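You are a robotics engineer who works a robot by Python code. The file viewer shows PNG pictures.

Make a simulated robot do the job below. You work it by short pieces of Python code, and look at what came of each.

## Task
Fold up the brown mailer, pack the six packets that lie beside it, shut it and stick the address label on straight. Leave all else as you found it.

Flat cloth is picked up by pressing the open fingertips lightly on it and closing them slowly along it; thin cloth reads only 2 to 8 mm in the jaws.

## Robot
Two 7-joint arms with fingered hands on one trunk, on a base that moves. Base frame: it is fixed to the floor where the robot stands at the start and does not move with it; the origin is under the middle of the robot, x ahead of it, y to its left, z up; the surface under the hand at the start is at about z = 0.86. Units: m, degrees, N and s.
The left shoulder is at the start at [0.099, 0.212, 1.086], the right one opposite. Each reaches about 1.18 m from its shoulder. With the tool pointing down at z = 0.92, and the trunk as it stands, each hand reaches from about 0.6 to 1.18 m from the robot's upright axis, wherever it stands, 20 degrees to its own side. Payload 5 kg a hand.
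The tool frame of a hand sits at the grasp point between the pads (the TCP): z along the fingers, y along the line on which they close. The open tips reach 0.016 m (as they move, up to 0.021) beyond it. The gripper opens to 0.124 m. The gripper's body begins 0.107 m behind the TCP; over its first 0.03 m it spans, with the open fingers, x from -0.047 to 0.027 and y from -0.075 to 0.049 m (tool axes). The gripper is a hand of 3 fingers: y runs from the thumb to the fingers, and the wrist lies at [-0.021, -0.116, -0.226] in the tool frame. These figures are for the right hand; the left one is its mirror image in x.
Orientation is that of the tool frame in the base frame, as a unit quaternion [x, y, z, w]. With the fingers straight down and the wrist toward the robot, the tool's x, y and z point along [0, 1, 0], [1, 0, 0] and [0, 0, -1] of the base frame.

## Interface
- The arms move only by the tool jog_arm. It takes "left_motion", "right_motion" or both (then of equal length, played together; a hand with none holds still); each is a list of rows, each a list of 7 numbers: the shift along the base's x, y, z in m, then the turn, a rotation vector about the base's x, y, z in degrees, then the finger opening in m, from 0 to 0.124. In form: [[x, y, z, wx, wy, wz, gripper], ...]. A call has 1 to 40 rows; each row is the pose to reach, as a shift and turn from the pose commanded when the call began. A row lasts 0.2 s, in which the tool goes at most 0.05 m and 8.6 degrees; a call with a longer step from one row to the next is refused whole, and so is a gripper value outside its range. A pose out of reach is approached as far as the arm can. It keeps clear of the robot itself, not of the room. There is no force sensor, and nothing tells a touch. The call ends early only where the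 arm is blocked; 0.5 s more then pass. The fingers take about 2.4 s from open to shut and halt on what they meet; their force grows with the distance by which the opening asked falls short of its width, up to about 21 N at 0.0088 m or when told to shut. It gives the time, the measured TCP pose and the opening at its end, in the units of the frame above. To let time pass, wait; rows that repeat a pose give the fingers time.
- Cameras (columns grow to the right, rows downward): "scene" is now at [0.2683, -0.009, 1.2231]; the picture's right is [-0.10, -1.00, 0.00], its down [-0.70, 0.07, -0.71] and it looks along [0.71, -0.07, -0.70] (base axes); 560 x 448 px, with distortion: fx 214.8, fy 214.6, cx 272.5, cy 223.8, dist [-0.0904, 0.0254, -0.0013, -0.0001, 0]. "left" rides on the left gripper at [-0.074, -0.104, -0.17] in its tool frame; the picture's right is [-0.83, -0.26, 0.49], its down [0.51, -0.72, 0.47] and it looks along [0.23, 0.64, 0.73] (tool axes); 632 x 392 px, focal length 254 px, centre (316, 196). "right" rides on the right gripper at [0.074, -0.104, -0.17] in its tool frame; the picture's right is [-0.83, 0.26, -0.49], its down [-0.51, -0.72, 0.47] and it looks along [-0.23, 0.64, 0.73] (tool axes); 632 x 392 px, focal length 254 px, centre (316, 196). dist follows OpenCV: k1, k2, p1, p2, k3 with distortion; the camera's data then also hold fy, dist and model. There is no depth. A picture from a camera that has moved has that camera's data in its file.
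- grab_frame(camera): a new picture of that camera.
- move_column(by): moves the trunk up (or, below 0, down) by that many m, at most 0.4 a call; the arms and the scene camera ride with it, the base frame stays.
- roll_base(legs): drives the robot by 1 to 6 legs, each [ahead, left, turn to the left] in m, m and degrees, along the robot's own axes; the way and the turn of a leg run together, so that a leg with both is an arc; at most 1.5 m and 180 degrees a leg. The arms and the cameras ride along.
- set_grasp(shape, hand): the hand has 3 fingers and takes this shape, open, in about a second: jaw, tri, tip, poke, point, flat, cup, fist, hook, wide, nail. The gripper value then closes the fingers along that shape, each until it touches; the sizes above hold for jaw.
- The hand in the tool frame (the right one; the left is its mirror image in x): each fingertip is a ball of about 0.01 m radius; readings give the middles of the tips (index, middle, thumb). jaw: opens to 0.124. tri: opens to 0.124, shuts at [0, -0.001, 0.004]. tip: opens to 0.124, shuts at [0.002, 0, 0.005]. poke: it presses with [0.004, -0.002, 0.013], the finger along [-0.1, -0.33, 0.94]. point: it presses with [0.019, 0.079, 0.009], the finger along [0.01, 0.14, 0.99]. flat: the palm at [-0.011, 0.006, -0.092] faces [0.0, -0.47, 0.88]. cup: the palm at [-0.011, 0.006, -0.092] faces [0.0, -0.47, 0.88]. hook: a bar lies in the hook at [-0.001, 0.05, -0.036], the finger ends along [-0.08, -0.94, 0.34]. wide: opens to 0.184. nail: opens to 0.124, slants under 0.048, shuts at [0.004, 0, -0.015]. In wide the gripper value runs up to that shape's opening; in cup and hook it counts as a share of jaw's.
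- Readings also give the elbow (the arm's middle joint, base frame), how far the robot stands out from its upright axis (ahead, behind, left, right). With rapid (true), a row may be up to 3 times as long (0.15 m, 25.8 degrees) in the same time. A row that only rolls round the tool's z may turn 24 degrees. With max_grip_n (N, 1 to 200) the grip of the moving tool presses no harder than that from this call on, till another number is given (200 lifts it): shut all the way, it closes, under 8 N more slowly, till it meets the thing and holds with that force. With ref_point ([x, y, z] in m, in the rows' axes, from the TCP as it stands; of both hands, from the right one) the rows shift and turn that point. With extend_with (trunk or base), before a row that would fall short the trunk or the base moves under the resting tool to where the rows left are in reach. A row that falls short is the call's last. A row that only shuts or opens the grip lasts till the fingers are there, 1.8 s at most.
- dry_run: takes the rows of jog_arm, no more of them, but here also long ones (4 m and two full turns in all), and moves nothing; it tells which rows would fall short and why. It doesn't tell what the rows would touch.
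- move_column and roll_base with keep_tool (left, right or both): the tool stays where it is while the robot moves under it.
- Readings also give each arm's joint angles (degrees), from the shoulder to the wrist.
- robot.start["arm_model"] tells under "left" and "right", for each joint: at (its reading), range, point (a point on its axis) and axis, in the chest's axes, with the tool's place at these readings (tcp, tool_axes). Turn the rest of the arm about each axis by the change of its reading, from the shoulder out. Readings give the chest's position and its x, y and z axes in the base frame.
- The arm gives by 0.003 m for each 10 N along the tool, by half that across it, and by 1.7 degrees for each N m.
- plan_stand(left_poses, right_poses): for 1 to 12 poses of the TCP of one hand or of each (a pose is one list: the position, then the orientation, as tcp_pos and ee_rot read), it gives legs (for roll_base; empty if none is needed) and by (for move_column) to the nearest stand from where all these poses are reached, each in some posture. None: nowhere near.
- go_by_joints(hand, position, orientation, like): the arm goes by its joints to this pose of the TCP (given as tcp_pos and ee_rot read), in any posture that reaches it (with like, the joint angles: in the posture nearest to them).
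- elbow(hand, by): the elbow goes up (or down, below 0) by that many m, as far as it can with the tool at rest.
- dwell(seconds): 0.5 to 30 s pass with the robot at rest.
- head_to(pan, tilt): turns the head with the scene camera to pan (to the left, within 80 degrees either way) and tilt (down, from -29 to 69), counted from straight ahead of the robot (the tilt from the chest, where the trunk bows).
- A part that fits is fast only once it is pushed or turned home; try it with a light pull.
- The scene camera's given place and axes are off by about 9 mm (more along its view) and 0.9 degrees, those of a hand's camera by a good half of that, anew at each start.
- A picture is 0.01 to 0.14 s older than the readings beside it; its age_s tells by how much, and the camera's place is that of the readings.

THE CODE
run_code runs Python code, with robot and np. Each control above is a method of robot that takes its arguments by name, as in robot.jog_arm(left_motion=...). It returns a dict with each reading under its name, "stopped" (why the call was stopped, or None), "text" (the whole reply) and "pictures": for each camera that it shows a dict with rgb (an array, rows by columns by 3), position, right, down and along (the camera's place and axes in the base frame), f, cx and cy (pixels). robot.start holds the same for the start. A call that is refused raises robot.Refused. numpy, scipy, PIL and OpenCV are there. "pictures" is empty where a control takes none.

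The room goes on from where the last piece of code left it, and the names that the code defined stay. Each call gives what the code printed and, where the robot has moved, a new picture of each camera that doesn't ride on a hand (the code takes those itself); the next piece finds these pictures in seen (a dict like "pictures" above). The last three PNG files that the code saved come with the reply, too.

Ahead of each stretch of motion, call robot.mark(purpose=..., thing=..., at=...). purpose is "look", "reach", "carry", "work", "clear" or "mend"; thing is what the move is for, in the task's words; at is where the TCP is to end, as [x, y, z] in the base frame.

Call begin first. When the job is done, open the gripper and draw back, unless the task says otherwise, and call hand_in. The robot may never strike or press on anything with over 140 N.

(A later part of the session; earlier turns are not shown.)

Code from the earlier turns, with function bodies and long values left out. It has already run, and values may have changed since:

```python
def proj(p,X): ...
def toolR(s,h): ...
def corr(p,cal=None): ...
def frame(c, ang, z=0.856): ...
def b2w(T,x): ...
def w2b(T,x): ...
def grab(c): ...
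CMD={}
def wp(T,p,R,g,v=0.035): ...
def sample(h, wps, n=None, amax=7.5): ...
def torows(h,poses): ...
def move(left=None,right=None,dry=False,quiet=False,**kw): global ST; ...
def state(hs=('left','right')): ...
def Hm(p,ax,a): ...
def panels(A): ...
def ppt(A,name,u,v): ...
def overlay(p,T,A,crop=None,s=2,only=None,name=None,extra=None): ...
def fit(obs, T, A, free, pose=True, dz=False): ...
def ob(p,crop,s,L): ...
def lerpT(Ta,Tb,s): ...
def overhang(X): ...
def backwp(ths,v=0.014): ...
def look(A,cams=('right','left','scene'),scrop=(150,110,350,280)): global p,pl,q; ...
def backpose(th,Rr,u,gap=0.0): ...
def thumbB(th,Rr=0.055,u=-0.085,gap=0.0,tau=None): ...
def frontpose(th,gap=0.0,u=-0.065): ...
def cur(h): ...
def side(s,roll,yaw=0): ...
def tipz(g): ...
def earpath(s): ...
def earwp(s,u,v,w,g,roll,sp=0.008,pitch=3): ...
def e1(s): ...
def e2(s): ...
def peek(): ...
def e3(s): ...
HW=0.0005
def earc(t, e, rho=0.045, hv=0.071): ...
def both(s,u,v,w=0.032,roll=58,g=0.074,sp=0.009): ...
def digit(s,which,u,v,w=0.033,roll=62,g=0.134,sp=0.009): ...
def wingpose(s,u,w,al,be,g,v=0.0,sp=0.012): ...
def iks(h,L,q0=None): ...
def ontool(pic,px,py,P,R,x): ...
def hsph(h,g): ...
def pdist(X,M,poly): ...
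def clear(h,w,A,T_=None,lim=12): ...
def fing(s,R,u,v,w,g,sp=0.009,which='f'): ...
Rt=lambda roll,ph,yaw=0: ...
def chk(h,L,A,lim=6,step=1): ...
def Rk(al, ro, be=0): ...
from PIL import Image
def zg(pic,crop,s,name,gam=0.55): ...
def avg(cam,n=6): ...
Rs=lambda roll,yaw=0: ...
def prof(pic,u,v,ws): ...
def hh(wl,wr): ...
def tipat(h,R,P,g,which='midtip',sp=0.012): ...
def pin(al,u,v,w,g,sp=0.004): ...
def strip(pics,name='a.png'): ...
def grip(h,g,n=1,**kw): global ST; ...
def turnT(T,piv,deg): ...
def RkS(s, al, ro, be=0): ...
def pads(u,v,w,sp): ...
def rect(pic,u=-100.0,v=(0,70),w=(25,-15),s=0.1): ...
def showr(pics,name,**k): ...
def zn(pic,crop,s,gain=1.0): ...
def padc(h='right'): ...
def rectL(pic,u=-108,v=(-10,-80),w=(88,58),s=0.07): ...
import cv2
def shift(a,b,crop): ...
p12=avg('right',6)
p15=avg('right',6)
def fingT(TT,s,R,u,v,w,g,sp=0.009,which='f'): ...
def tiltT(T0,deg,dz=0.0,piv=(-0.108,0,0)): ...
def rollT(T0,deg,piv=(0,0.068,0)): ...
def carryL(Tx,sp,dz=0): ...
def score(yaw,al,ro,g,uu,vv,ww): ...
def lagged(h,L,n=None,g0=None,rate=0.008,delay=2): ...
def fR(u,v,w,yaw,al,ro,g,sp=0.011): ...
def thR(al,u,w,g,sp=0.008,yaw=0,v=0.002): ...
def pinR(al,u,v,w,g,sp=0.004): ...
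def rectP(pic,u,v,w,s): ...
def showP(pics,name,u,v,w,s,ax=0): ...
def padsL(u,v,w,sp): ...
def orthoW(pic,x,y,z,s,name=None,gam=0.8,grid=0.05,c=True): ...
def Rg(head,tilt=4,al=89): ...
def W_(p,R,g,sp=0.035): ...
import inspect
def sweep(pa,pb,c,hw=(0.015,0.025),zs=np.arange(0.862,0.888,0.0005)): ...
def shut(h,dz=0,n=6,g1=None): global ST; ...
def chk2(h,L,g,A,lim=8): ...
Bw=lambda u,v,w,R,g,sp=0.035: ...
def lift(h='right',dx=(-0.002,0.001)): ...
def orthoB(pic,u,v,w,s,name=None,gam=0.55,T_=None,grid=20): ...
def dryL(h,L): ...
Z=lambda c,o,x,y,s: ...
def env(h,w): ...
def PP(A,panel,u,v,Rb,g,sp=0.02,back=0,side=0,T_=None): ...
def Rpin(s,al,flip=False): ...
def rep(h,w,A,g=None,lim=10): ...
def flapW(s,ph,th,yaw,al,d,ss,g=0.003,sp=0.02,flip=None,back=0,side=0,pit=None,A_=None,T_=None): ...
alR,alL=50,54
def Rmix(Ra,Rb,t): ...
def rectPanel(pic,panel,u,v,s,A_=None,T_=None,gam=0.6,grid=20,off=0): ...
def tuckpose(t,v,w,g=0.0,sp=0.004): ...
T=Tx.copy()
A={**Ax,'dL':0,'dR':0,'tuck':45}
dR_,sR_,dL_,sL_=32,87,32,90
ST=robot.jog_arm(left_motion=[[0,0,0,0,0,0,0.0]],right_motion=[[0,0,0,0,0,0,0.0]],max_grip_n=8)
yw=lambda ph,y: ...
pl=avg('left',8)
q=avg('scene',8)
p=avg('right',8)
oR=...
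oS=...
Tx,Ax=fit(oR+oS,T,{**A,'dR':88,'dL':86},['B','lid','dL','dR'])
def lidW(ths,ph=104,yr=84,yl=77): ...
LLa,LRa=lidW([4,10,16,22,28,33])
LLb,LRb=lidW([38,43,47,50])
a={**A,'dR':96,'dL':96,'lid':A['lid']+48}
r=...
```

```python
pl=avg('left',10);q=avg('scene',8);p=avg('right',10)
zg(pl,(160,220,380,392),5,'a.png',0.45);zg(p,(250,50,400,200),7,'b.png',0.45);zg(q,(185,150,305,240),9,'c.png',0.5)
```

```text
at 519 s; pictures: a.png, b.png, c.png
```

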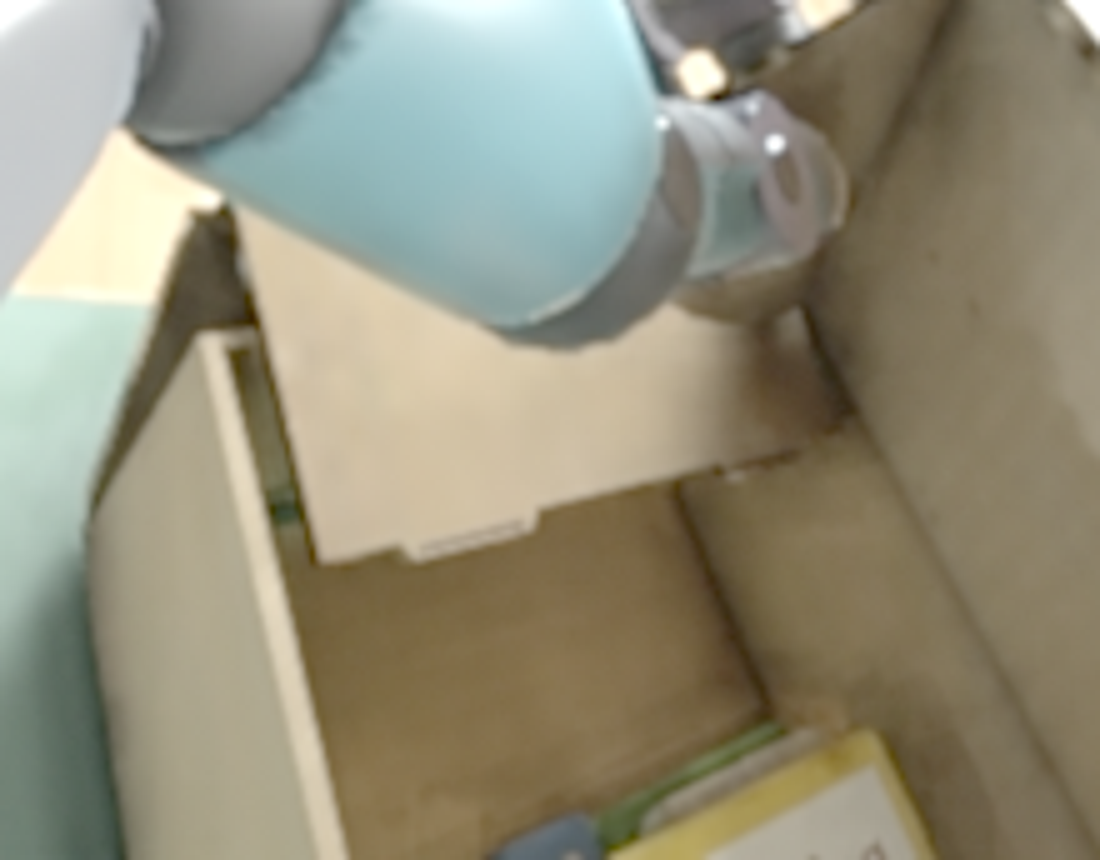

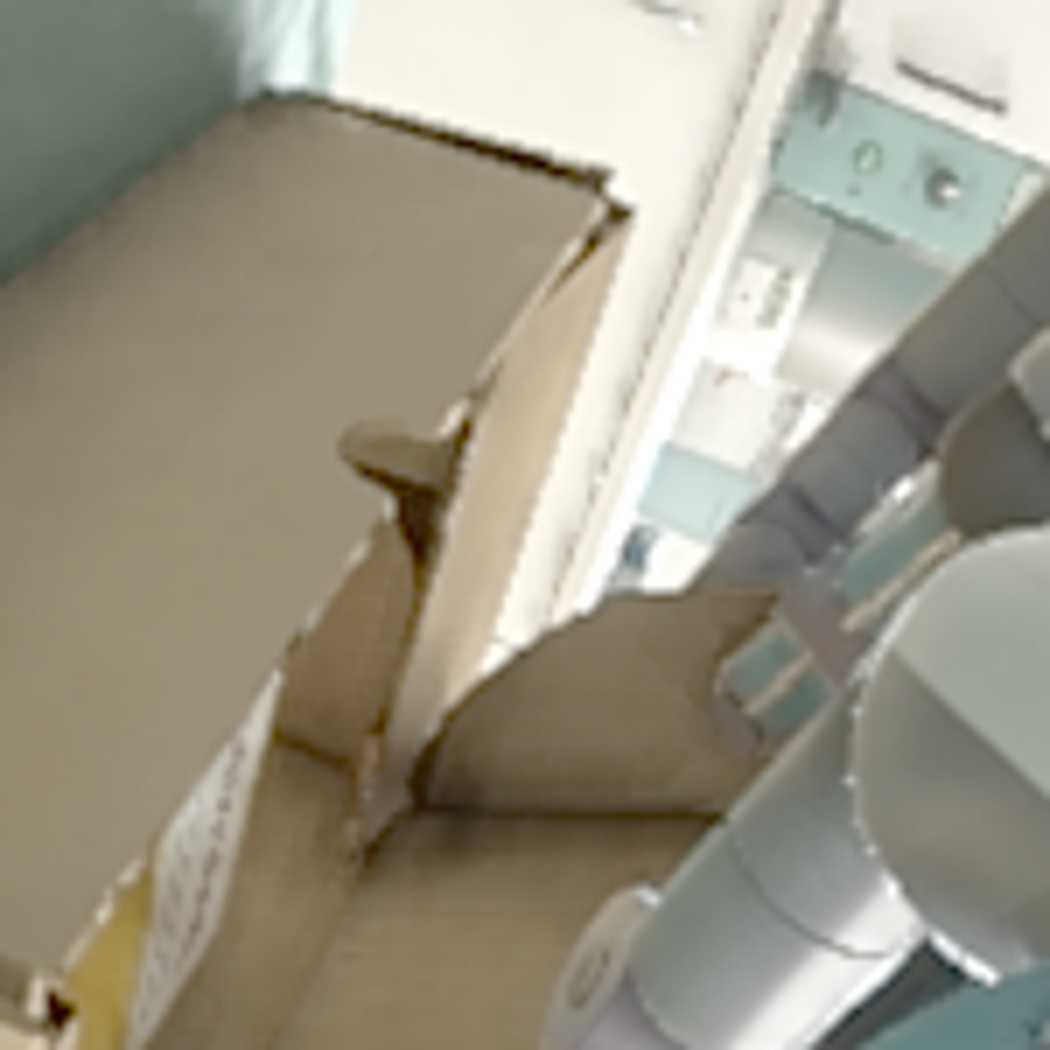

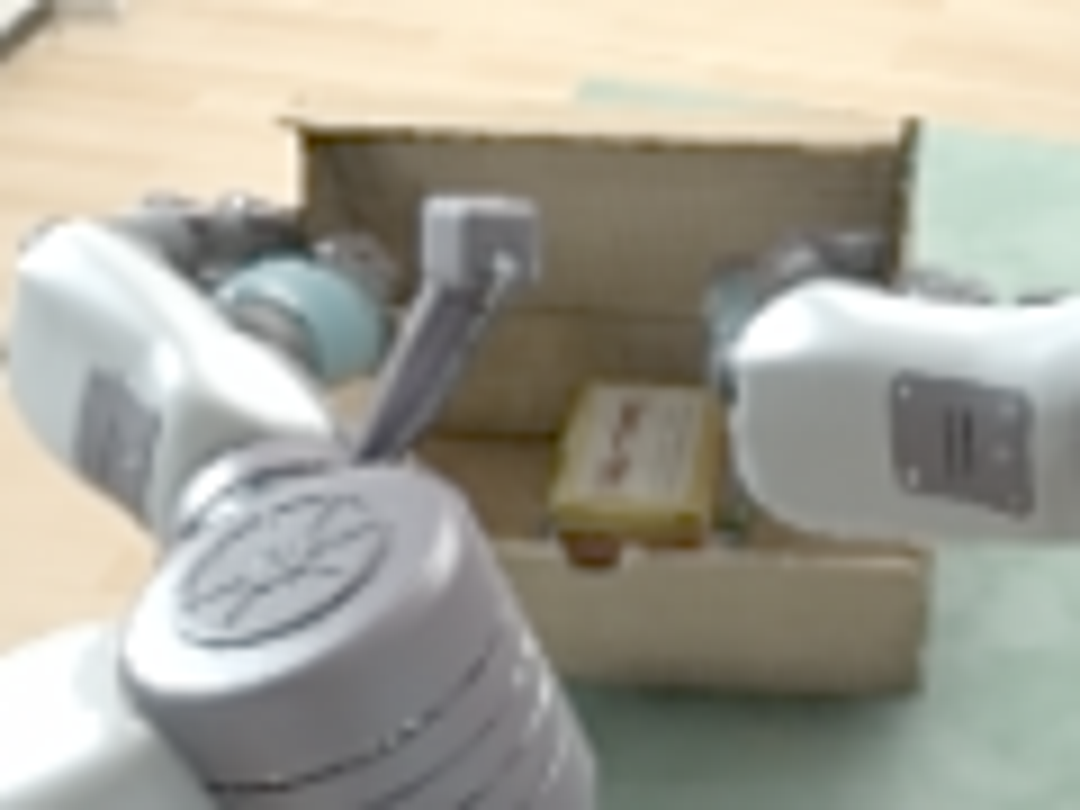

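```python
import linecache,re
ks=sorted([k for k in linecache.cache if re.match(r'code\d+$',k)],key=lambda k:int(k[4:]))
print(len(ks),ks[0],ks[-1])
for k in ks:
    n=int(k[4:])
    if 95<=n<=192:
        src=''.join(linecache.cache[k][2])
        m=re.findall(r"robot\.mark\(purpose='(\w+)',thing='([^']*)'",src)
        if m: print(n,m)
```

```text
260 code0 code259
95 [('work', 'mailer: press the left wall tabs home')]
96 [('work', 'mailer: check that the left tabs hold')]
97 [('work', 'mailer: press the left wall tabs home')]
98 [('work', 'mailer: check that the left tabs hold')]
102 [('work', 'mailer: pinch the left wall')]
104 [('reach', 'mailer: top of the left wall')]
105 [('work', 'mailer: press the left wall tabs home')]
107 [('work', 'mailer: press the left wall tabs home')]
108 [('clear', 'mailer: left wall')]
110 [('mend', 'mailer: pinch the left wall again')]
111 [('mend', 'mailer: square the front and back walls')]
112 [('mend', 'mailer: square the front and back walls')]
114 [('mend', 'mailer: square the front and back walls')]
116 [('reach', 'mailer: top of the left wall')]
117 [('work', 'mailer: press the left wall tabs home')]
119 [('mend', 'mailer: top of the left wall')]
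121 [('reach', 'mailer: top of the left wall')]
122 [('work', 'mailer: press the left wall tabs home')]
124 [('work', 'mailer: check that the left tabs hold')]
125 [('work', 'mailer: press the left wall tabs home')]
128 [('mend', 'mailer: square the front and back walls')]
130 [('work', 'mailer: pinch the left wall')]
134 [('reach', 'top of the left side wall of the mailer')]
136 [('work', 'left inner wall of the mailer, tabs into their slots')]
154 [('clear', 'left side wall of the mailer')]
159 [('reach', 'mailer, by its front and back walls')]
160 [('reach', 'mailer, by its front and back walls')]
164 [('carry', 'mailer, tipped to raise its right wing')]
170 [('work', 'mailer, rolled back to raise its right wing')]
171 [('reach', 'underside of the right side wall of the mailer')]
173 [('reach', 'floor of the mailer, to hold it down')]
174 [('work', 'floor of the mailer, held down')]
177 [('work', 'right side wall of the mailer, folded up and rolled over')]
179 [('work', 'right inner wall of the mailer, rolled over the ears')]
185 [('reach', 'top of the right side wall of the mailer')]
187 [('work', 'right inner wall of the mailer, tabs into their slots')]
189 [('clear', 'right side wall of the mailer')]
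at 519 s; pictures: none, as the robot has not moved
```

```python
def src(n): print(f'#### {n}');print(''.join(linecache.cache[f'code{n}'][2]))
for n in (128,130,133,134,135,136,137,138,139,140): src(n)
```

```text
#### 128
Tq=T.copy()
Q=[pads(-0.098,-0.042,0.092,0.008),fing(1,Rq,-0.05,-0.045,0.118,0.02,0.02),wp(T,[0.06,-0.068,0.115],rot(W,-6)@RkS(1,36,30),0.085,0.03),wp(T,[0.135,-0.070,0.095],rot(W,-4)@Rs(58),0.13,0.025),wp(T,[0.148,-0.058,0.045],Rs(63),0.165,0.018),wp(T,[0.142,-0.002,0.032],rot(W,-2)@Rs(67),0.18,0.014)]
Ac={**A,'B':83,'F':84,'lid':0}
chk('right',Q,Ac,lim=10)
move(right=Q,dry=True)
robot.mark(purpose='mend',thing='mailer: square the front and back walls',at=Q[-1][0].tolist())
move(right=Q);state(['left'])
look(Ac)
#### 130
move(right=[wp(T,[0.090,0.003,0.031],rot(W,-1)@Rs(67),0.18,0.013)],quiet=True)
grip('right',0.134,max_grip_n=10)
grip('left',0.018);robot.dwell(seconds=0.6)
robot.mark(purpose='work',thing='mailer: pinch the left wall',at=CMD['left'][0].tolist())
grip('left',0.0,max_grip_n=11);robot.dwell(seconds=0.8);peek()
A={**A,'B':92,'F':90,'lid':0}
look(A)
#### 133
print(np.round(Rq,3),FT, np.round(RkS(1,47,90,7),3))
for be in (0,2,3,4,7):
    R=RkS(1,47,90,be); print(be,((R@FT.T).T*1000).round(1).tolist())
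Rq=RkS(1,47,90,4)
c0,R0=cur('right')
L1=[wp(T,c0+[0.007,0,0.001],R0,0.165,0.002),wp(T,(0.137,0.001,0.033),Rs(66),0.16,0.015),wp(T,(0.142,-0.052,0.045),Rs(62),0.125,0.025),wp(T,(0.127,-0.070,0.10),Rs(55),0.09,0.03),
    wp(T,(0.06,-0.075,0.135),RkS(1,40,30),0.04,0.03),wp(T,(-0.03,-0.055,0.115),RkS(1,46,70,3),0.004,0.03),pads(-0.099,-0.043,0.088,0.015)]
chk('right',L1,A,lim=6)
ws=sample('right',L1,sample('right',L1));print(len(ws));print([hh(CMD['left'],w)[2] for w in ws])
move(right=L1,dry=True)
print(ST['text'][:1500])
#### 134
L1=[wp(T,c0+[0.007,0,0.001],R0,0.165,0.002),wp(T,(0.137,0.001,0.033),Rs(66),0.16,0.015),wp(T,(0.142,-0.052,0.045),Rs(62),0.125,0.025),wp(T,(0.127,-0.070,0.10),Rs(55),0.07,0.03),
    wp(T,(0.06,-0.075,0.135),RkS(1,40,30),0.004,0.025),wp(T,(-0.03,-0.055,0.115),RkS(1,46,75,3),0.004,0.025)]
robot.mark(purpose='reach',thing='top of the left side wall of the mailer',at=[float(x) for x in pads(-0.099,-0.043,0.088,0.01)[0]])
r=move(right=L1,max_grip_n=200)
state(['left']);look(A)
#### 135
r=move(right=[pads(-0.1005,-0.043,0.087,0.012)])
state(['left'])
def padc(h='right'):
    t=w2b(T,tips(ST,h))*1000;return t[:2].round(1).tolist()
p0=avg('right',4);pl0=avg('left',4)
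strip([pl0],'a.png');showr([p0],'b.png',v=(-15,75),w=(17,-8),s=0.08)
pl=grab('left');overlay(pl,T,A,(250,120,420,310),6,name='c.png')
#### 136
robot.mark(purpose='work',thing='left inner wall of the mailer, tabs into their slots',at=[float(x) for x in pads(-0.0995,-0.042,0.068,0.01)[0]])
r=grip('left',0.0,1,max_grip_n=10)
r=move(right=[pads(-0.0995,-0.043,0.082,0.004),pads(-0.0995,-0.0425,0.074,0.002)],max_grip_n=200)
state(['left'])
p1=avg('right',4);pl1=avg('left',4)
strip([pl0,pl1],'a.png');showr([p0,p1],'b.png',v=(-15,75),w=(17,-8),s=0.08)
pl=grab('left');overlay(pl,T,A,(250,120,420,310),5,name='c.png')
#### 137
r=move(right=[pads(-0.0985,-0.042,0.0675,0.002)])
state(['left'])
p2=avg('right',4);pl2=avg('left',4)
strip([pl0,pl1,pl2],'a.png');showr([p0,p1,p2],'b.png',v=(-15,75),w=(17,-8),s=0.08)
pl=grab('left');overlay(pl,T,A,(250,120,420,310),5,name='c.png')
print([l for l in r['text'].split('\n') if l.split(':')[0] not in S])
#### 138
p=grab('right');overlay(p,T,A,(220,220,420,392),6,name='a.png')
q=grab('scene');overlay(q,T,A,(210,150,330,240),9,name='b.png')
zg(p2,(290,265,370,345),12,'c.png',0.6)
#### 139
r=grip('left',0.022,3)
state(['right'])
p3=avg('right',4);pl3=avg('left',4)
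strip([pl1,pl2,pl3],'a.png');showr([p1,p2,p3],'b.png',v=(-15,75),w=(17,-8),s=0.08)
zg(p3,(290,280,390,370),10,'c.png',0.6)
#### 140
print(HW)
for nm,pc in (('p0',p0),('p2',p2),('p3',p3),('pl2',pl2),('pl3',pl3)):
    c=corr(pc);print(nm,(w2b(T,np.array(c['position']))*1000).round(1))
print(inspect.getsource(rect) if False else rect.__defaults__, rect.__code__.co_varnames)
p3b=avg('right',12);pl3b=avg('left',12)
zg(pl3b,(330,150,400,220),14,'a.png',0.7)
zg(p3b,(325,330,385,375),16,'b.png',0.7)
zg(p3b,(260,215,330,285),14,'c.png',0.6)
at 519 s; pictures: none, as the robot has not moved
```

```python
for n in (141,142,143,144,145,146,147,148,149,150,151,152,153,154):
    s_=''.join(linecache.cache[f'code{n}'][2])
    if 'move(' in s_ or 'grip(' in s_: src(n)
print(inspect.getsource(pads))
oL=ob(pl,(160,220),5,[(320,560,'iL',-241,-62),(405,548,'iL',-241,-47),(535,512,'iL',-241,-24),(192,212,'oL',-173,-68),(92,525,'base',-108,-67),(203,338,'F',-106,-131),(857,415,'iL',-241,62)])
oR=ob(p,(250,50),7,[(608,175,'oL',-173,-68),(630,215,'iL',-179.5,-64),(265,97,'base',-108,-67),(365,860,'iL',-241,62),(415,808,'lid',-98,131)])+ob(p,(0,0),2,[(324,312,'base',108,-67),(367,516,'base',108,67),(486,567,'oR',173,68)])
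oS=ob(q,(185,150),9,[(918,690,'base',108,-67),(912,122,'lid',97,260)])
Tx,Ax=fit(oL+oR+oS,T,{**A,'dR':95,'dL':95,'lid':A['lid']+31,'oL':78,'sL':60,'iL':55},['oL','sL','iL','B','lid','F'])
for x,n,c,s in ((grab('left'),'a.png',(160,220,380,392),5),(grab('right'),'b.png',(150,50,400,300),4)): overlay(x,Tx,Ax,c,s,name=n)
```

```text
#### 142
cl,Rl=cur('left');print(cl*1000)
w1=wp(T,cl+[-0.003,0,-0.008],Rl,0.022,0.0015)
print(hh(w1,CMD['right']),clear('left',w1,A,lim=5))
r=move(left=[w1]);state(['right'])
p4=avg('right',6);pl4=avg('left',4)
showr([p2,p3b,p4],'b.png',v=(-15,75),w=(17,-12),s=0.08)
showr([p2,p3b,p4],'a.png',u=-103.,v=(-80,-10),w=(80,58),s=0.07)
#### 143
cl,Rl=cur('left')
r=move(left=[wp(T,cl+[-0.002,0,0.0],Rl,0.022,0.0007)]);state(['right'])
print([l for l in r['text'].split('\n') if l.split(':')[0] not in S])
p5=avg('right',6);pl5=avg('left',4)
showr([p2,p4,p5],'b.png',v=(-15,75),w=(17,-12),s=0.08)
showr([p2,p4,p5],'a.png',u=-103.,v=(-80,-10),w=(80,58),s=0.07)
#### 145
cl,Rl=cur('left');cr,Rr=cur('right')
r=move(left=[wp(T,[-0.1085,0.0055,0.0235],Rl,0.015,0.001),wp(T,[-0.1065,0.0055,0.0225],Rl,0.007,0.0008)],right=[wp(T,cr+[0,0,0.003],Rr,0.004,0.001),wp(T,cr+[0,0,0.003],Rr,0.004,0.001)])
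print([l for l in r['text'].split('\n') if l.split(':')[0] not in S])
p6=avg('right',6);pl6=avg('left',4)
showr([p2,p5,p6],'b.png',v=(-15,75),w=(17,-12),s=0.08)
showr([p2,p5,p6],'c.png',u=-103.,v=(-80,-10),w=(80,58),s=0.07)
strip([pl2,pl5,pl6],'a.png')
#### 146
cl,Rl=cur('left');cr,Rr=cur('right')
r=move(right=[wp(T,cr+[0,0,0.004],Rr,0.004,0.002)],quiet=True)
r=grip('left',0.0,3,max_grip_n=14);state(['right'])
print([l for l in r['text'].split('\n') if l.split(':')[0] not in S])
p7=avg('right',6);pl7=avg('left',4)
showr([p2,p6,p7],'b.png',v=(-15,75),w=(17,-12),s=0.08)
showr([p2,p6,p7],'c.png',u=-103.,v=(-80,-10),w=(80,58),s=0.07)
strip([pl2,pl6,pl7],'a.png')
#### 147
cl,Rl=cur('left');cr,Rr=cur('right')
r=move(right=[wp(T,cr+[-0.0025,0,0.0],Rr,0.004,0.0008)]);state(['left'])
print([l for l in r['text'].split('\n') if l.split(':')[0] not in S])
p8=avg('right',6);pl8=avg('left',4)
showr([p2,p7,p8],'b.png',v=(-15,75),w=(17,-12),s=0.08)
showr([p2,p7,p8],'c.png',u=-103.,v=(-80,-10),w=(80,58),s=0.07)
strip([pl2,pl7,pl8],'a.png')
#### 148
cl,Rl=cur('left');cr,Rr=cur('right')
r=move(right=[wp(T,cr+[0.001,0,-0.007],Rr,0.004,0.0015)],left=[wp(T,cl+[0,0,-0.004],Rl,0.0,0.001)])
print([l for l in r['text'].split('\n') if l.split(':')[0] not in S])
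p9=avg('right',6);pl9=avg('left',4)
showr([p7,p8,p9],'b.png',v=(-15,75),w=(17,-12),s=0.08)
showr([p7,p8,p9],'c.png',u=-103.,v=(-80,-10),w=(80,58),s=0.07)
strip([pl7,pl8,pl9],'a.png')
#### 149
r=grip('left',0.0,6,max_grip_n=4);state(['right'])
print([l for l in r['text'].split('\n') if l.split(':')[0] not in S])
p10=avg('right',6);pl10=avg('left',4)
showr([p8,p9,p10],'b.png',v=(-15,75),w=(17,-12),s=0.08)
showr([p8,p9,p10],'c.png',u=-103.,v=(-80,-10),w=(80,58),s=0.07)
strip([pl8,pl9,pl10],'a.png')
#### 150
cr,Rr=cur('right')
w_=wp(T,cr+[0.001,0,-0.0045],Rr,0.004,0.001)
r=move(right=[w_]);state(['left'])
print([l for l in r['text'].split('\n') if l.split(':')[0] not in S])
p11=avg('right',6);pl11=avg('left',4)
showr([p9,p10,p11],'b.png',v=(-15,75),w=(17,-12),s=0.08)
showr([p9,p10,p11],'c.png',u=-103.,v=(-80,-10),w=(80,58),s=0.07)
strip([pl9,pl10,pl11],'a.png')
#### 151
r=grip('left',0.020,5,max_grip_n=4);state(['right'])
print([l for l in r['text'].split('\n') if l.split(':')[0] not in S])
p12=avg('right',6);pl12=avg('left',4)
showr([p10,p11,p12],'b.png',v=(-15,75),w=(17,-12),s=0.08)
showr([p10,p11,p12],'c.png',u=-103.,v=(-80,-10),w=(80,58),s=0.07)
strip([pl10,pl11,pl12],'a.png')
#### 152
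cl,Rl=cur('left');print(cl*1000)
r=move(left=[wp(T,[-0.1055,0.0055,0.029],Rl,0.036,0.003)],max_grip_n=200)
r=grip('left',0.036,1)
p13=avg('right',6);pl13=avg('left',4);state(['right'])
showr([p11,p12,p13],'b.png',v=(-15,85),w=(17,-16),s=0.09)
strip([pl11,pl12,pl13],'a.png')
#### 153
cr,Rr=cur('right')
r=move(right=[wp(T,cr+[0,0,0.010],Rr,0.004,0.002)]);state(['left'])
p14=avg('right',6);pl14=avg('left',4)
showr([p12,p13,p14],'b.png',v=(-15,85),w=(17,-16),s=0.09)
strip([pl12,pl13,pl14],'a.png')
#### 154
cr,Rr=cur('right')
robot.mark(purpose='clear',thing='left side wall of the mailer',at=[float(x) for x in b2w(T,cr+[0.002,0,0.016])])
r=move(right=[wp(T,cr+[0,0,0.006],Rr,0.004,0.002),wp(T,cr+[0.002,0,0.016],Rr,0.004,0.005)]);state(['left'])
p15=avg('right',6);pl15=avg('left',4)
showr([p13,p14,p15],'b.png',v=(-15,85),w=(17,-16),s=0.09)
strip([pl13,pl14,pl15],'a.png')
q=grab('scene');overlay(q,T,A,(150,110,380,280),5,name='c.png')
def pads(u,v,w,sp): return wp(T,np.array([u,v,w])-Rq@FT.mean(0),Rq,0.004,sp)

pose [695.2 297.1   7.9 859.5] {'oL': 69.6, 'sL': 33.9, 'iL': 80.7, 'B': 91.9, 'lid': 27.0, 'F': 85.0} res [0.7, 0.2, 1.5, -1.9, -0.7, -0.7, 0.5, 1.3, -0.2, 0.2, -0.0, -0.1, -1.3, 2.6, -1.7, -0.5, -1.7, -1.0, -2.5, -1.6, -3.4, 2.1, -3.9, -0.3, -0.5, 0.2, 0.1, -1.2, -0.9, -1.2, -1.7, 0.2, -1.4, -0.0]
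at 519 s; pictures: a.png, b.png
```

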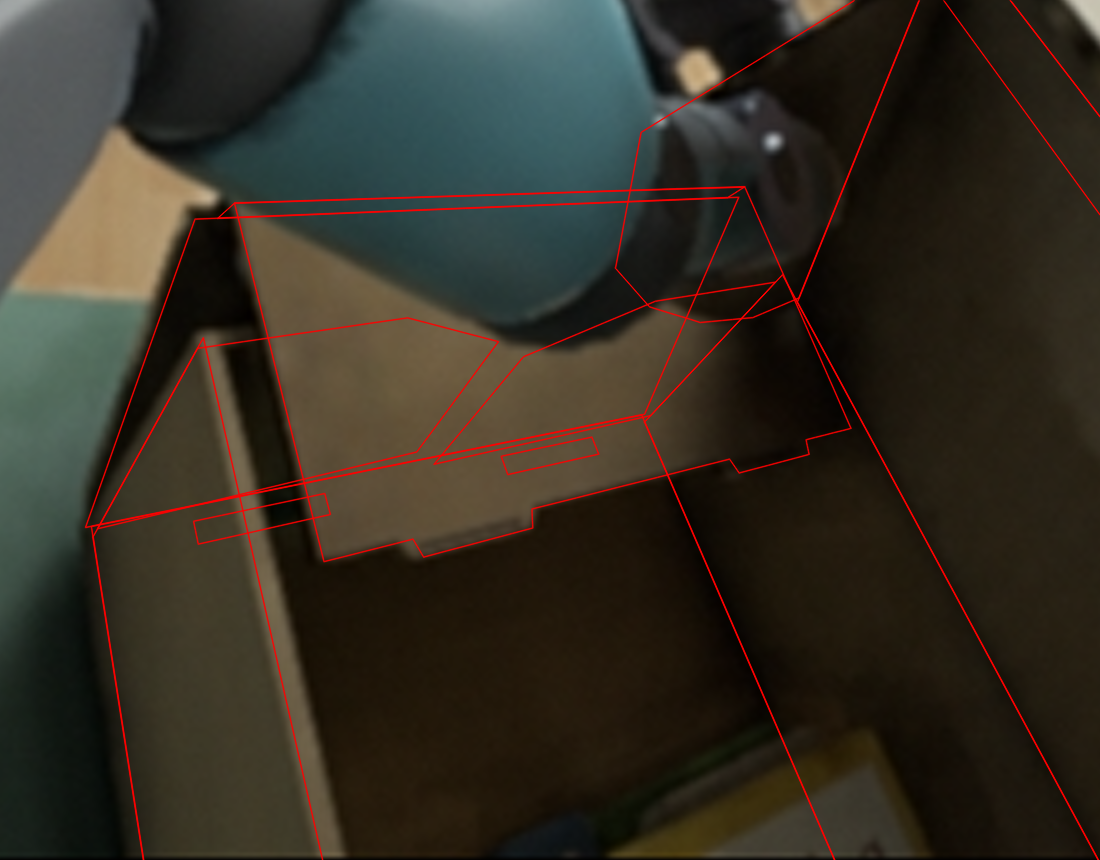

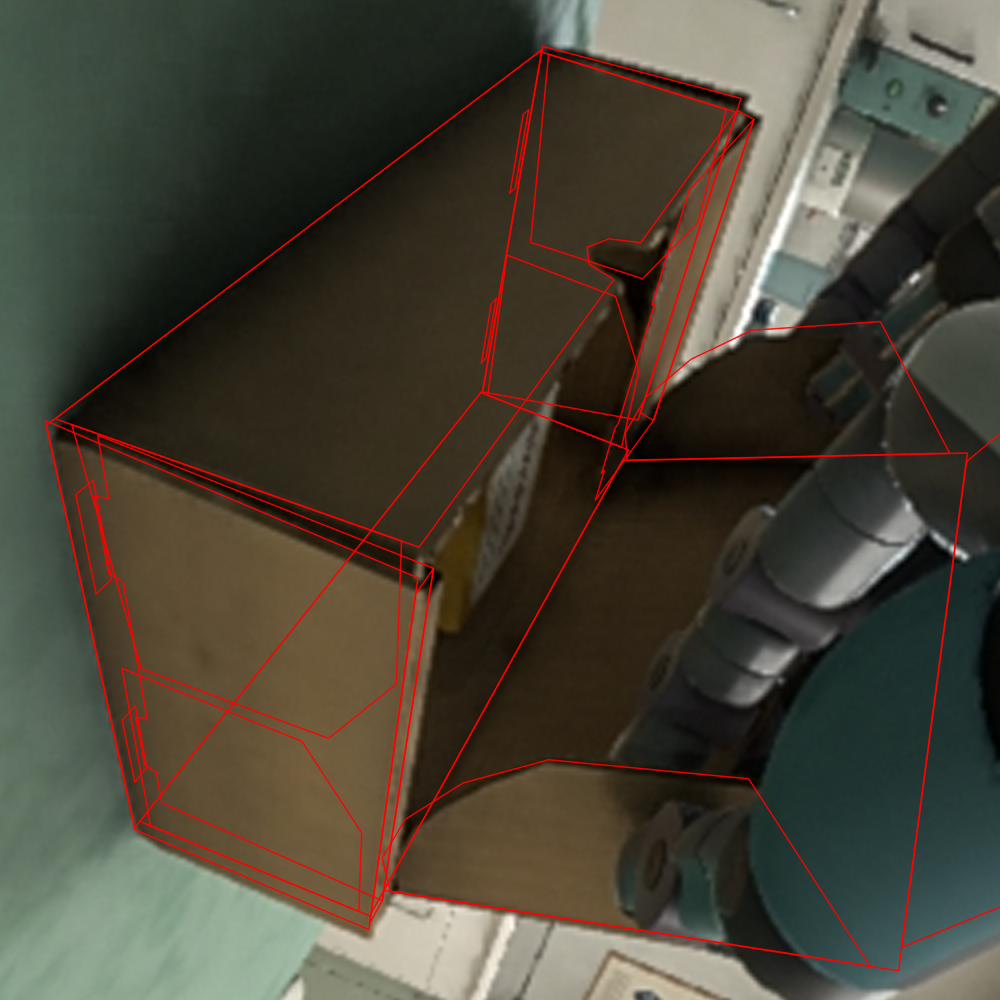

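```python
T_pop,A_pop=Tx.copy(),dict(Ax)
pl=avg('left',30)
im=rectPanel(pl,'iL',(-256.,-226.),(-66.,66.),0.11,A_=A_pop,T_=T_pop,grid=0,gam=0.5,off=-1.5)
im=im.astype(float);lo,hi=np.percentile(im,[0.5,99.5]);Image.fromarray((((im-lo)/(hi-lo)).clip(0,1)*255).astype('uint8')).transpose(Image.ROTATE_90).transpose(Image.FLIP_LEFT_RIGHT).save('a.png')
zg(pl,(230,310,280,345),22,'b.png',0.7)
def raw(pc,crop,s):
    a=pc['rgb'][crop[1]:crop[3],crop[0]:crop[2]].astype(float)/255;a=(a/np.percentile(a,99)).clip(0,1)**0.6
    return np.array(Image.fromarray((a*255).astype('uint8')).resize(((crop[2]-crop[0])*s,(crop[3]-crop[1])*s),Image.BICUBIC))
Image.fromarray(np.hstack([raw(x,(290,280,390,380),6) for x in (p12,p15)])).save('c.png')
```

```text
at 519 s; pictures: a.png, b.png, c.png
```

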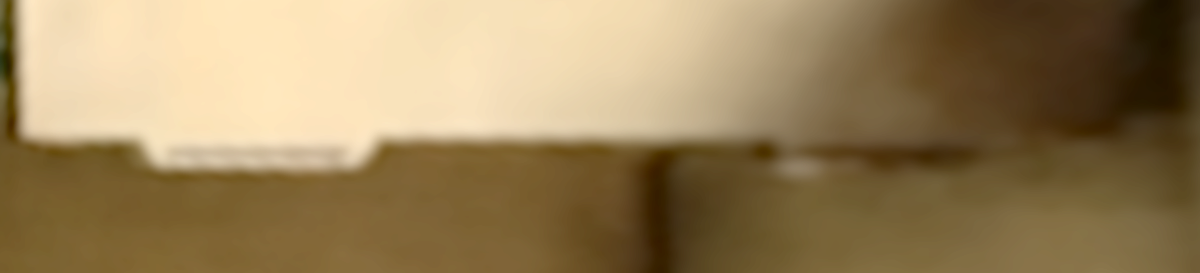

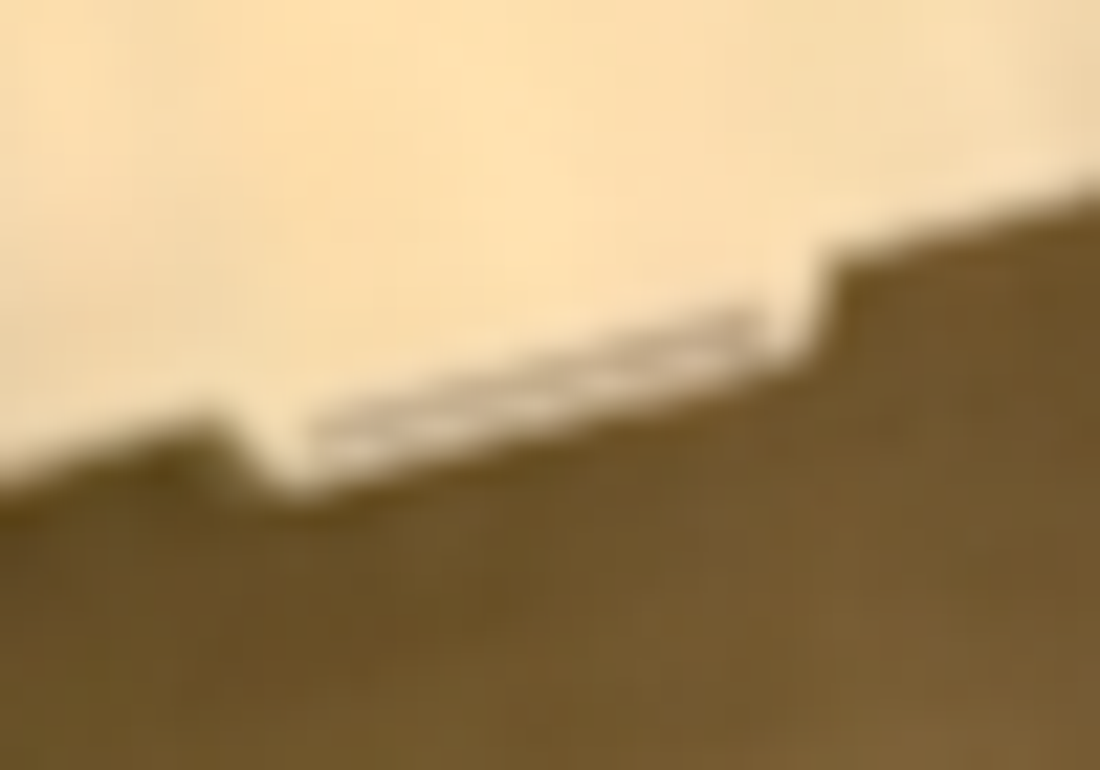

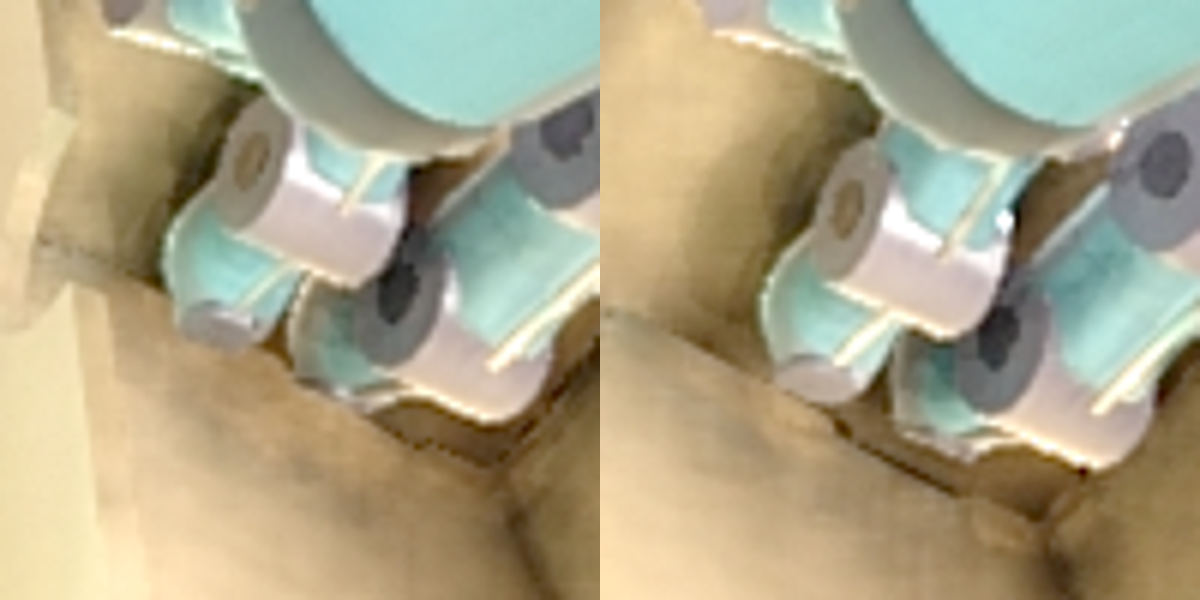

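```python
Tk=T.copy();T=frame((0.696,0.291),7.2,0.8595)
ims=[]
for nm in ('l0','l2','l3','l4','l5','l6','l7','l8','l9'):
    x=globals()[nm];im=rectP(x,100.,(70,5),(12,-10),0.11);lo,hi=np.percentile(im,[0.5,99.5]);im=np.ascontiguousarray((((im-lo)/(hi-lo)).clip(0,1)**0.7*255).astype('uint8'))
    cv2.putText(im,nm,(5,20),0,0.7,(255,0,0),2);ims.append(im);print(nm,(w2b(T,corr(x)['position'])*1000).round())
T=Tk
ims.append(ims[-1]*0)
Image.fromarray(np.hstack([np.vstack(ims[:5]),np.vstack(ims[5:])])).save('a.png')
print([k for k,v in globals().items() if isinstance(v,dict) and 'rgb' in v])
```

```text
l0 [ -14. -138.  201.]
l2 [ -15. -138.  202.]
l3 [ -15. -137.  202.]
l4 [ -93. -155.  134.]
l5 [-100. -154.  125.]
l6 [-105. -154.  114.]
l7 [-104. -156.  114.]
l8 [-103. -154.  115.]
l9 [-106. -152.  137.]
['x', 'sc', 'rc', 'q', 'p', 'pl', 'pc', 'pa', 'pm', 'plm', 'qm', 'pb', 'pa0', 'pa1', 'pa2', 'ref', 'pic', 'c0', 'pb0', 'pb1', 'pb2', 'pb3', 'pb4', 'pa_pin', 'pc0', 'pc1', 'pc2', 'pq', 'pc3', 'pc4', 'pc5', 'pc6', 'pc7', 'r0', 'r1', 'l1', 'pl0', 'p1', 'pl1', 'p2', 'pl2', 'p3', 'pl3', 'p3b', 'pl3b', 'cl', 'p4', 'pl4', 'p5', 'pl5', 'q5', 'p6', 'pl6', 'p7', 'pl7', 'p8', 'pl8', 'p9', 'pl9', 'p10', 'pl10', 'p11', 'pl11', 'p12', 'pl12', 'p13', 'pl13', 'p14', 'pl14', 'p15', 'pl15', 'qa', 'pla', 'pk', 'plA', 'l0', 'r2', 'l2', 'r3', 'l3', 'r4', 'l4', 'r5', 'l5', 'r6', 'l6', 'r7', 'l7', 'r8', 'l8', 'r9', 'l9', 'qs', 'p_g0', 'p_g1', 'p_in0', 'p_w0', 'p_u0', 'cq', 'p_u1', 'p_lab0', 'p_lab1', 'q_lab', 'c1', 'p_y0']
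at 519 s; pictures: a.png
```

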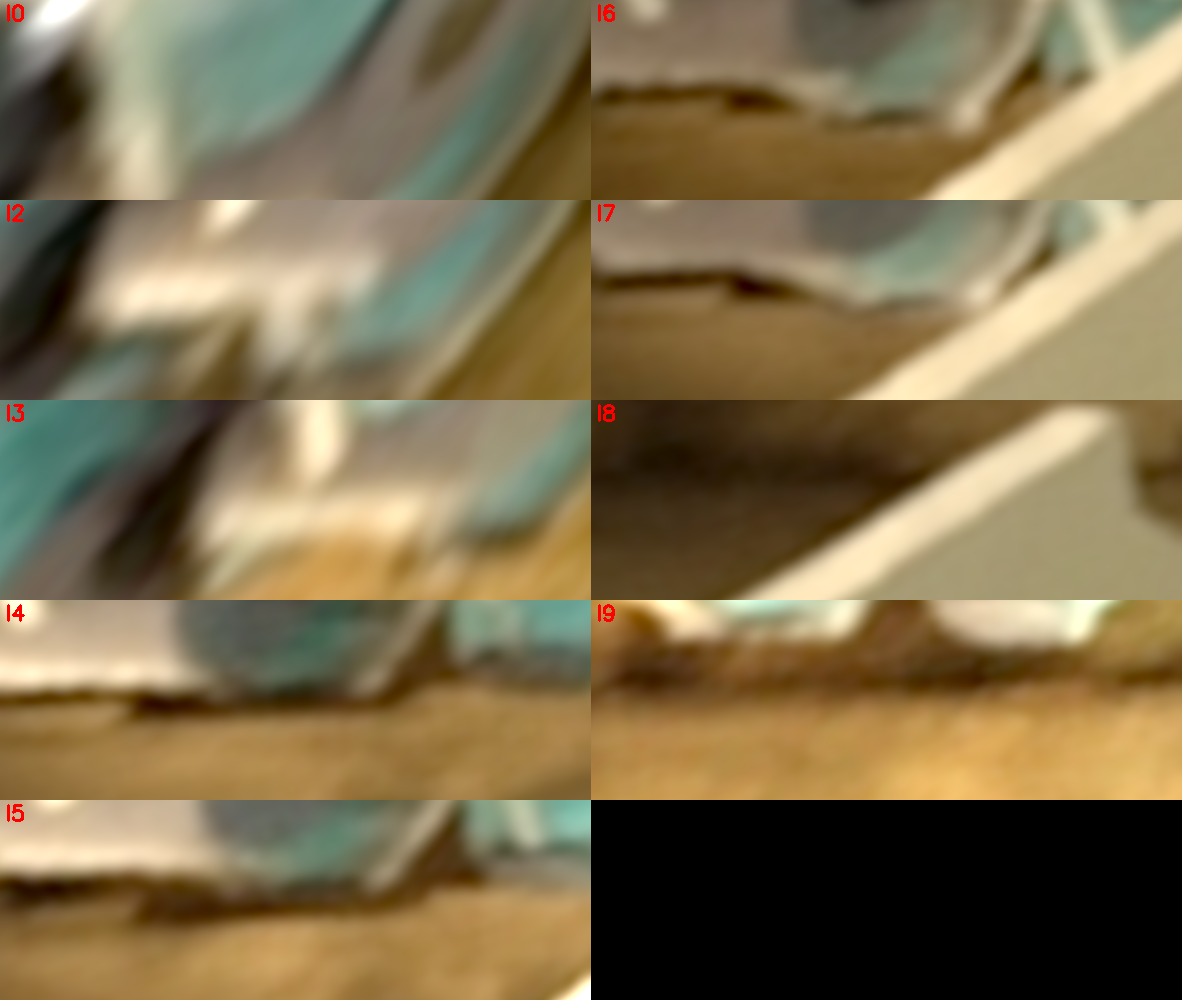

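```python
T=T_pop.copy();A={**A_pop}
def meas(h): return np.array(ST[h+'_tcp_pos']),toolR(ST,h)
def carry(h,panel,A0_,A1,pose0,A1R=None,g=0.0,sp=0.02,shift=(0,0,0)):
    # pose0 rides with the panel from A0_ to A1 (orientation as with A1R)
    M0=T@panels(A0_)[panel][0];M1=T@panels(A1)[panel][0];MR=T@panels(A1R or A1)[panel][0]
    c=pose0[0]+pose0[1]@[0,0,0.0045];cb=M0[:3,:3].T@(c-M0[:3,3])+np.array(shift)/1000
    R=MR[:3,:3]@M0[:3,:3].T@pose0[1];return (M1[:3,:3]@cb+M1[:3,3]-R@[0,0,0.0045],R,g,sp)
mL=(meas('left')[0],CMD['left'][1]);mR=(meas('right')[0],CMD['right'][1])
for h,m,n in (('left',mL,'dL'),('right',mR,'dR')):
    M0=T@panels(A)[n][0];print(h,(M0[:3,:3].T@(m[0]+m[1]@[0,0,0.0045]-M0[:3,3])*1000).round(1))
th0=A['B']+A['lid']-90
aa=lambda th,pl_,pr:{**A,'lid':th+90-A['B'],'dL':pl_,'dR':pr}
seq=[(th0-3,95,95),(20,94,95),(12,84,95),(4,70,94),(-4,58,93),(-10,48,92)]
LL=[carry('left','dL',A,aa(t,a,b),mL,aa(t,np.interp(a,[48,95],[66,95]),b),shift=(0,0.8,0)) for t,a,b in seq]
LR=[carry('right','dR',A,aa(t,a,b),mR,aa(t,a,95),shift=(0,0.8,0)) for t,a,b in seq]
for w in (LL[0],LL[-1],LR[0],LR[-1]): print((w2b(T,w[0])*1000).round(1))
move(left=LL,right=LR,dry=True);iks('left',LL[::2]+LL[-1:]);iks('right',LR[::2]+LR[-1:])
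```

```text
left [-133.1  219.4    4.1]
right [136.  217.4   3.3]
[-92.5  -9.  131.6]
[-120.9   51.   160.9]
[ 92.7 -10.9 128.2]
[ 94.7  40.5 160.5]
7 rows: every row is in reach
left fingertips at the last pose, as now bent (base frame): [[0.744, 0.428, 1.019], [0.723, 0.434, 1.008], [0.727, 0.413, 1.021]]
right fingertips at the last pose, as now bent (base frame): [[0.742, 0.215, 1.013], [0.762, 0.218, 1.027], [0.754, 0.197, 1.019]]
[  82.   36.  -64.  123.  -14. -100.  145.] 0.0 0.0 elb [0.2  0.62 0.94] wrist(box) [ -40. -198.  174.]
[ 88.  37. -60. 121.   5. -99. 133.] 0.0 0.0 elb [0.21 0.64 0.97] wrist(box) [ -65. -170.  233.]
[ 93.  39. -54. 113.  30. -90. 112.] 0.0 0.0 elb [0.22 0.66 1.02] wrist(box) [-126. -114.  291.]
[ 95.  39. -52. 107.  40. -87. 103.] 0.0 0.0 elb [0.22 0.66 1.03] wrist(box) [-148.  -84.  307.]
[  66.   41.  -37.  128. -152.   53.  130.] 0.0 0.0 elb [ 0.41 -0.33  0.89] wrist(box) [ 185. -168.  211.]
[  74.   40.  -36.  123. -135.   63.  131.] 0.0 0.0 elb [ 0.45 -0.31  0.92] wrist(box) [ 185. -126.  263.]
[  82.   37.  -35.  112. -120.   73.  132.] 0.0 0.0 elb [ 0.49 -0.27  0.96] wrist(box) [187. -64. 308.]
[  85.   35.  -35.  108. -115.   76.  132.] 0.0 0.0 elb [ 0.5  -0.26  0.97] wrist(box) [187. -38. 320.]
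at 519 s; pictures: scene
```

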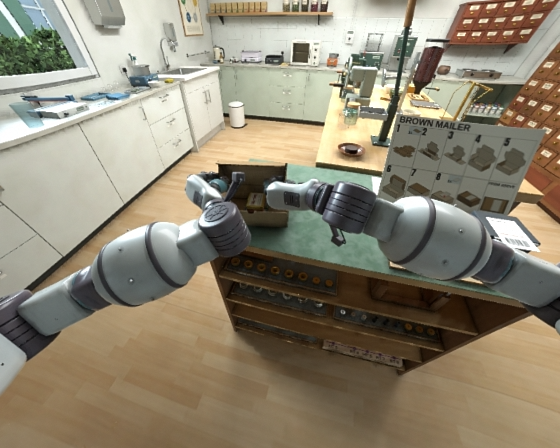

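```python
robot.mark(purpose='mend',thing='lid of the mailer, raised again to free the left wall',at=LR[-1][0].round(3).tolist())
r=move(left=LL,right=LR,max_grip_n=4)
A=aa(-10,48,92)
look(A,scrop=(170,90,370,250))
```

```text
left t 520.6 tcp(box) [-121.6   51.5  160.9] err [-0.7  0.5 -0. ] [0.1 0.1 0.1] w 0.0 q [96.3, 39.0, -53.6, 106.9, 40.0, -87.1, 103.2] elb [0.2235, 0.6613, 1.0331]
   tips(box) [[-121.6, 64.5, 160.6], [-133.8, 49.0, 147.3], [-112.1, 45.5, 158.1]] tool [[-0.0083, 0.0086, 0.005], [0.0155, 0.0087, 0.0051], [0.0006, -0.0108, 0.0042]]
right t 520.6 tcp(box) [ 95.   40.9 161.6] err [0.3 0.4 1.1] [-0.3 -0.2 -0. ] w 0.0015 q [99.0, 45.6, -56.1, 107.5, -106.0, 61.8, 137.8] elb [0.5152, -0.3214, 1.0634]
   tips(box) [[86.5, 35.3, 152.1], [85.8, 55.3, 168.0], [107.1, 43.6, 157.8]] tool [[0.0094, 0.009, 0.0051], [-0.0161, 0.0077, 0.0036], [0.001, -0.0123, 0.0039]]
at 521 s; pictures: scene, a.png, b.png, c.png
```

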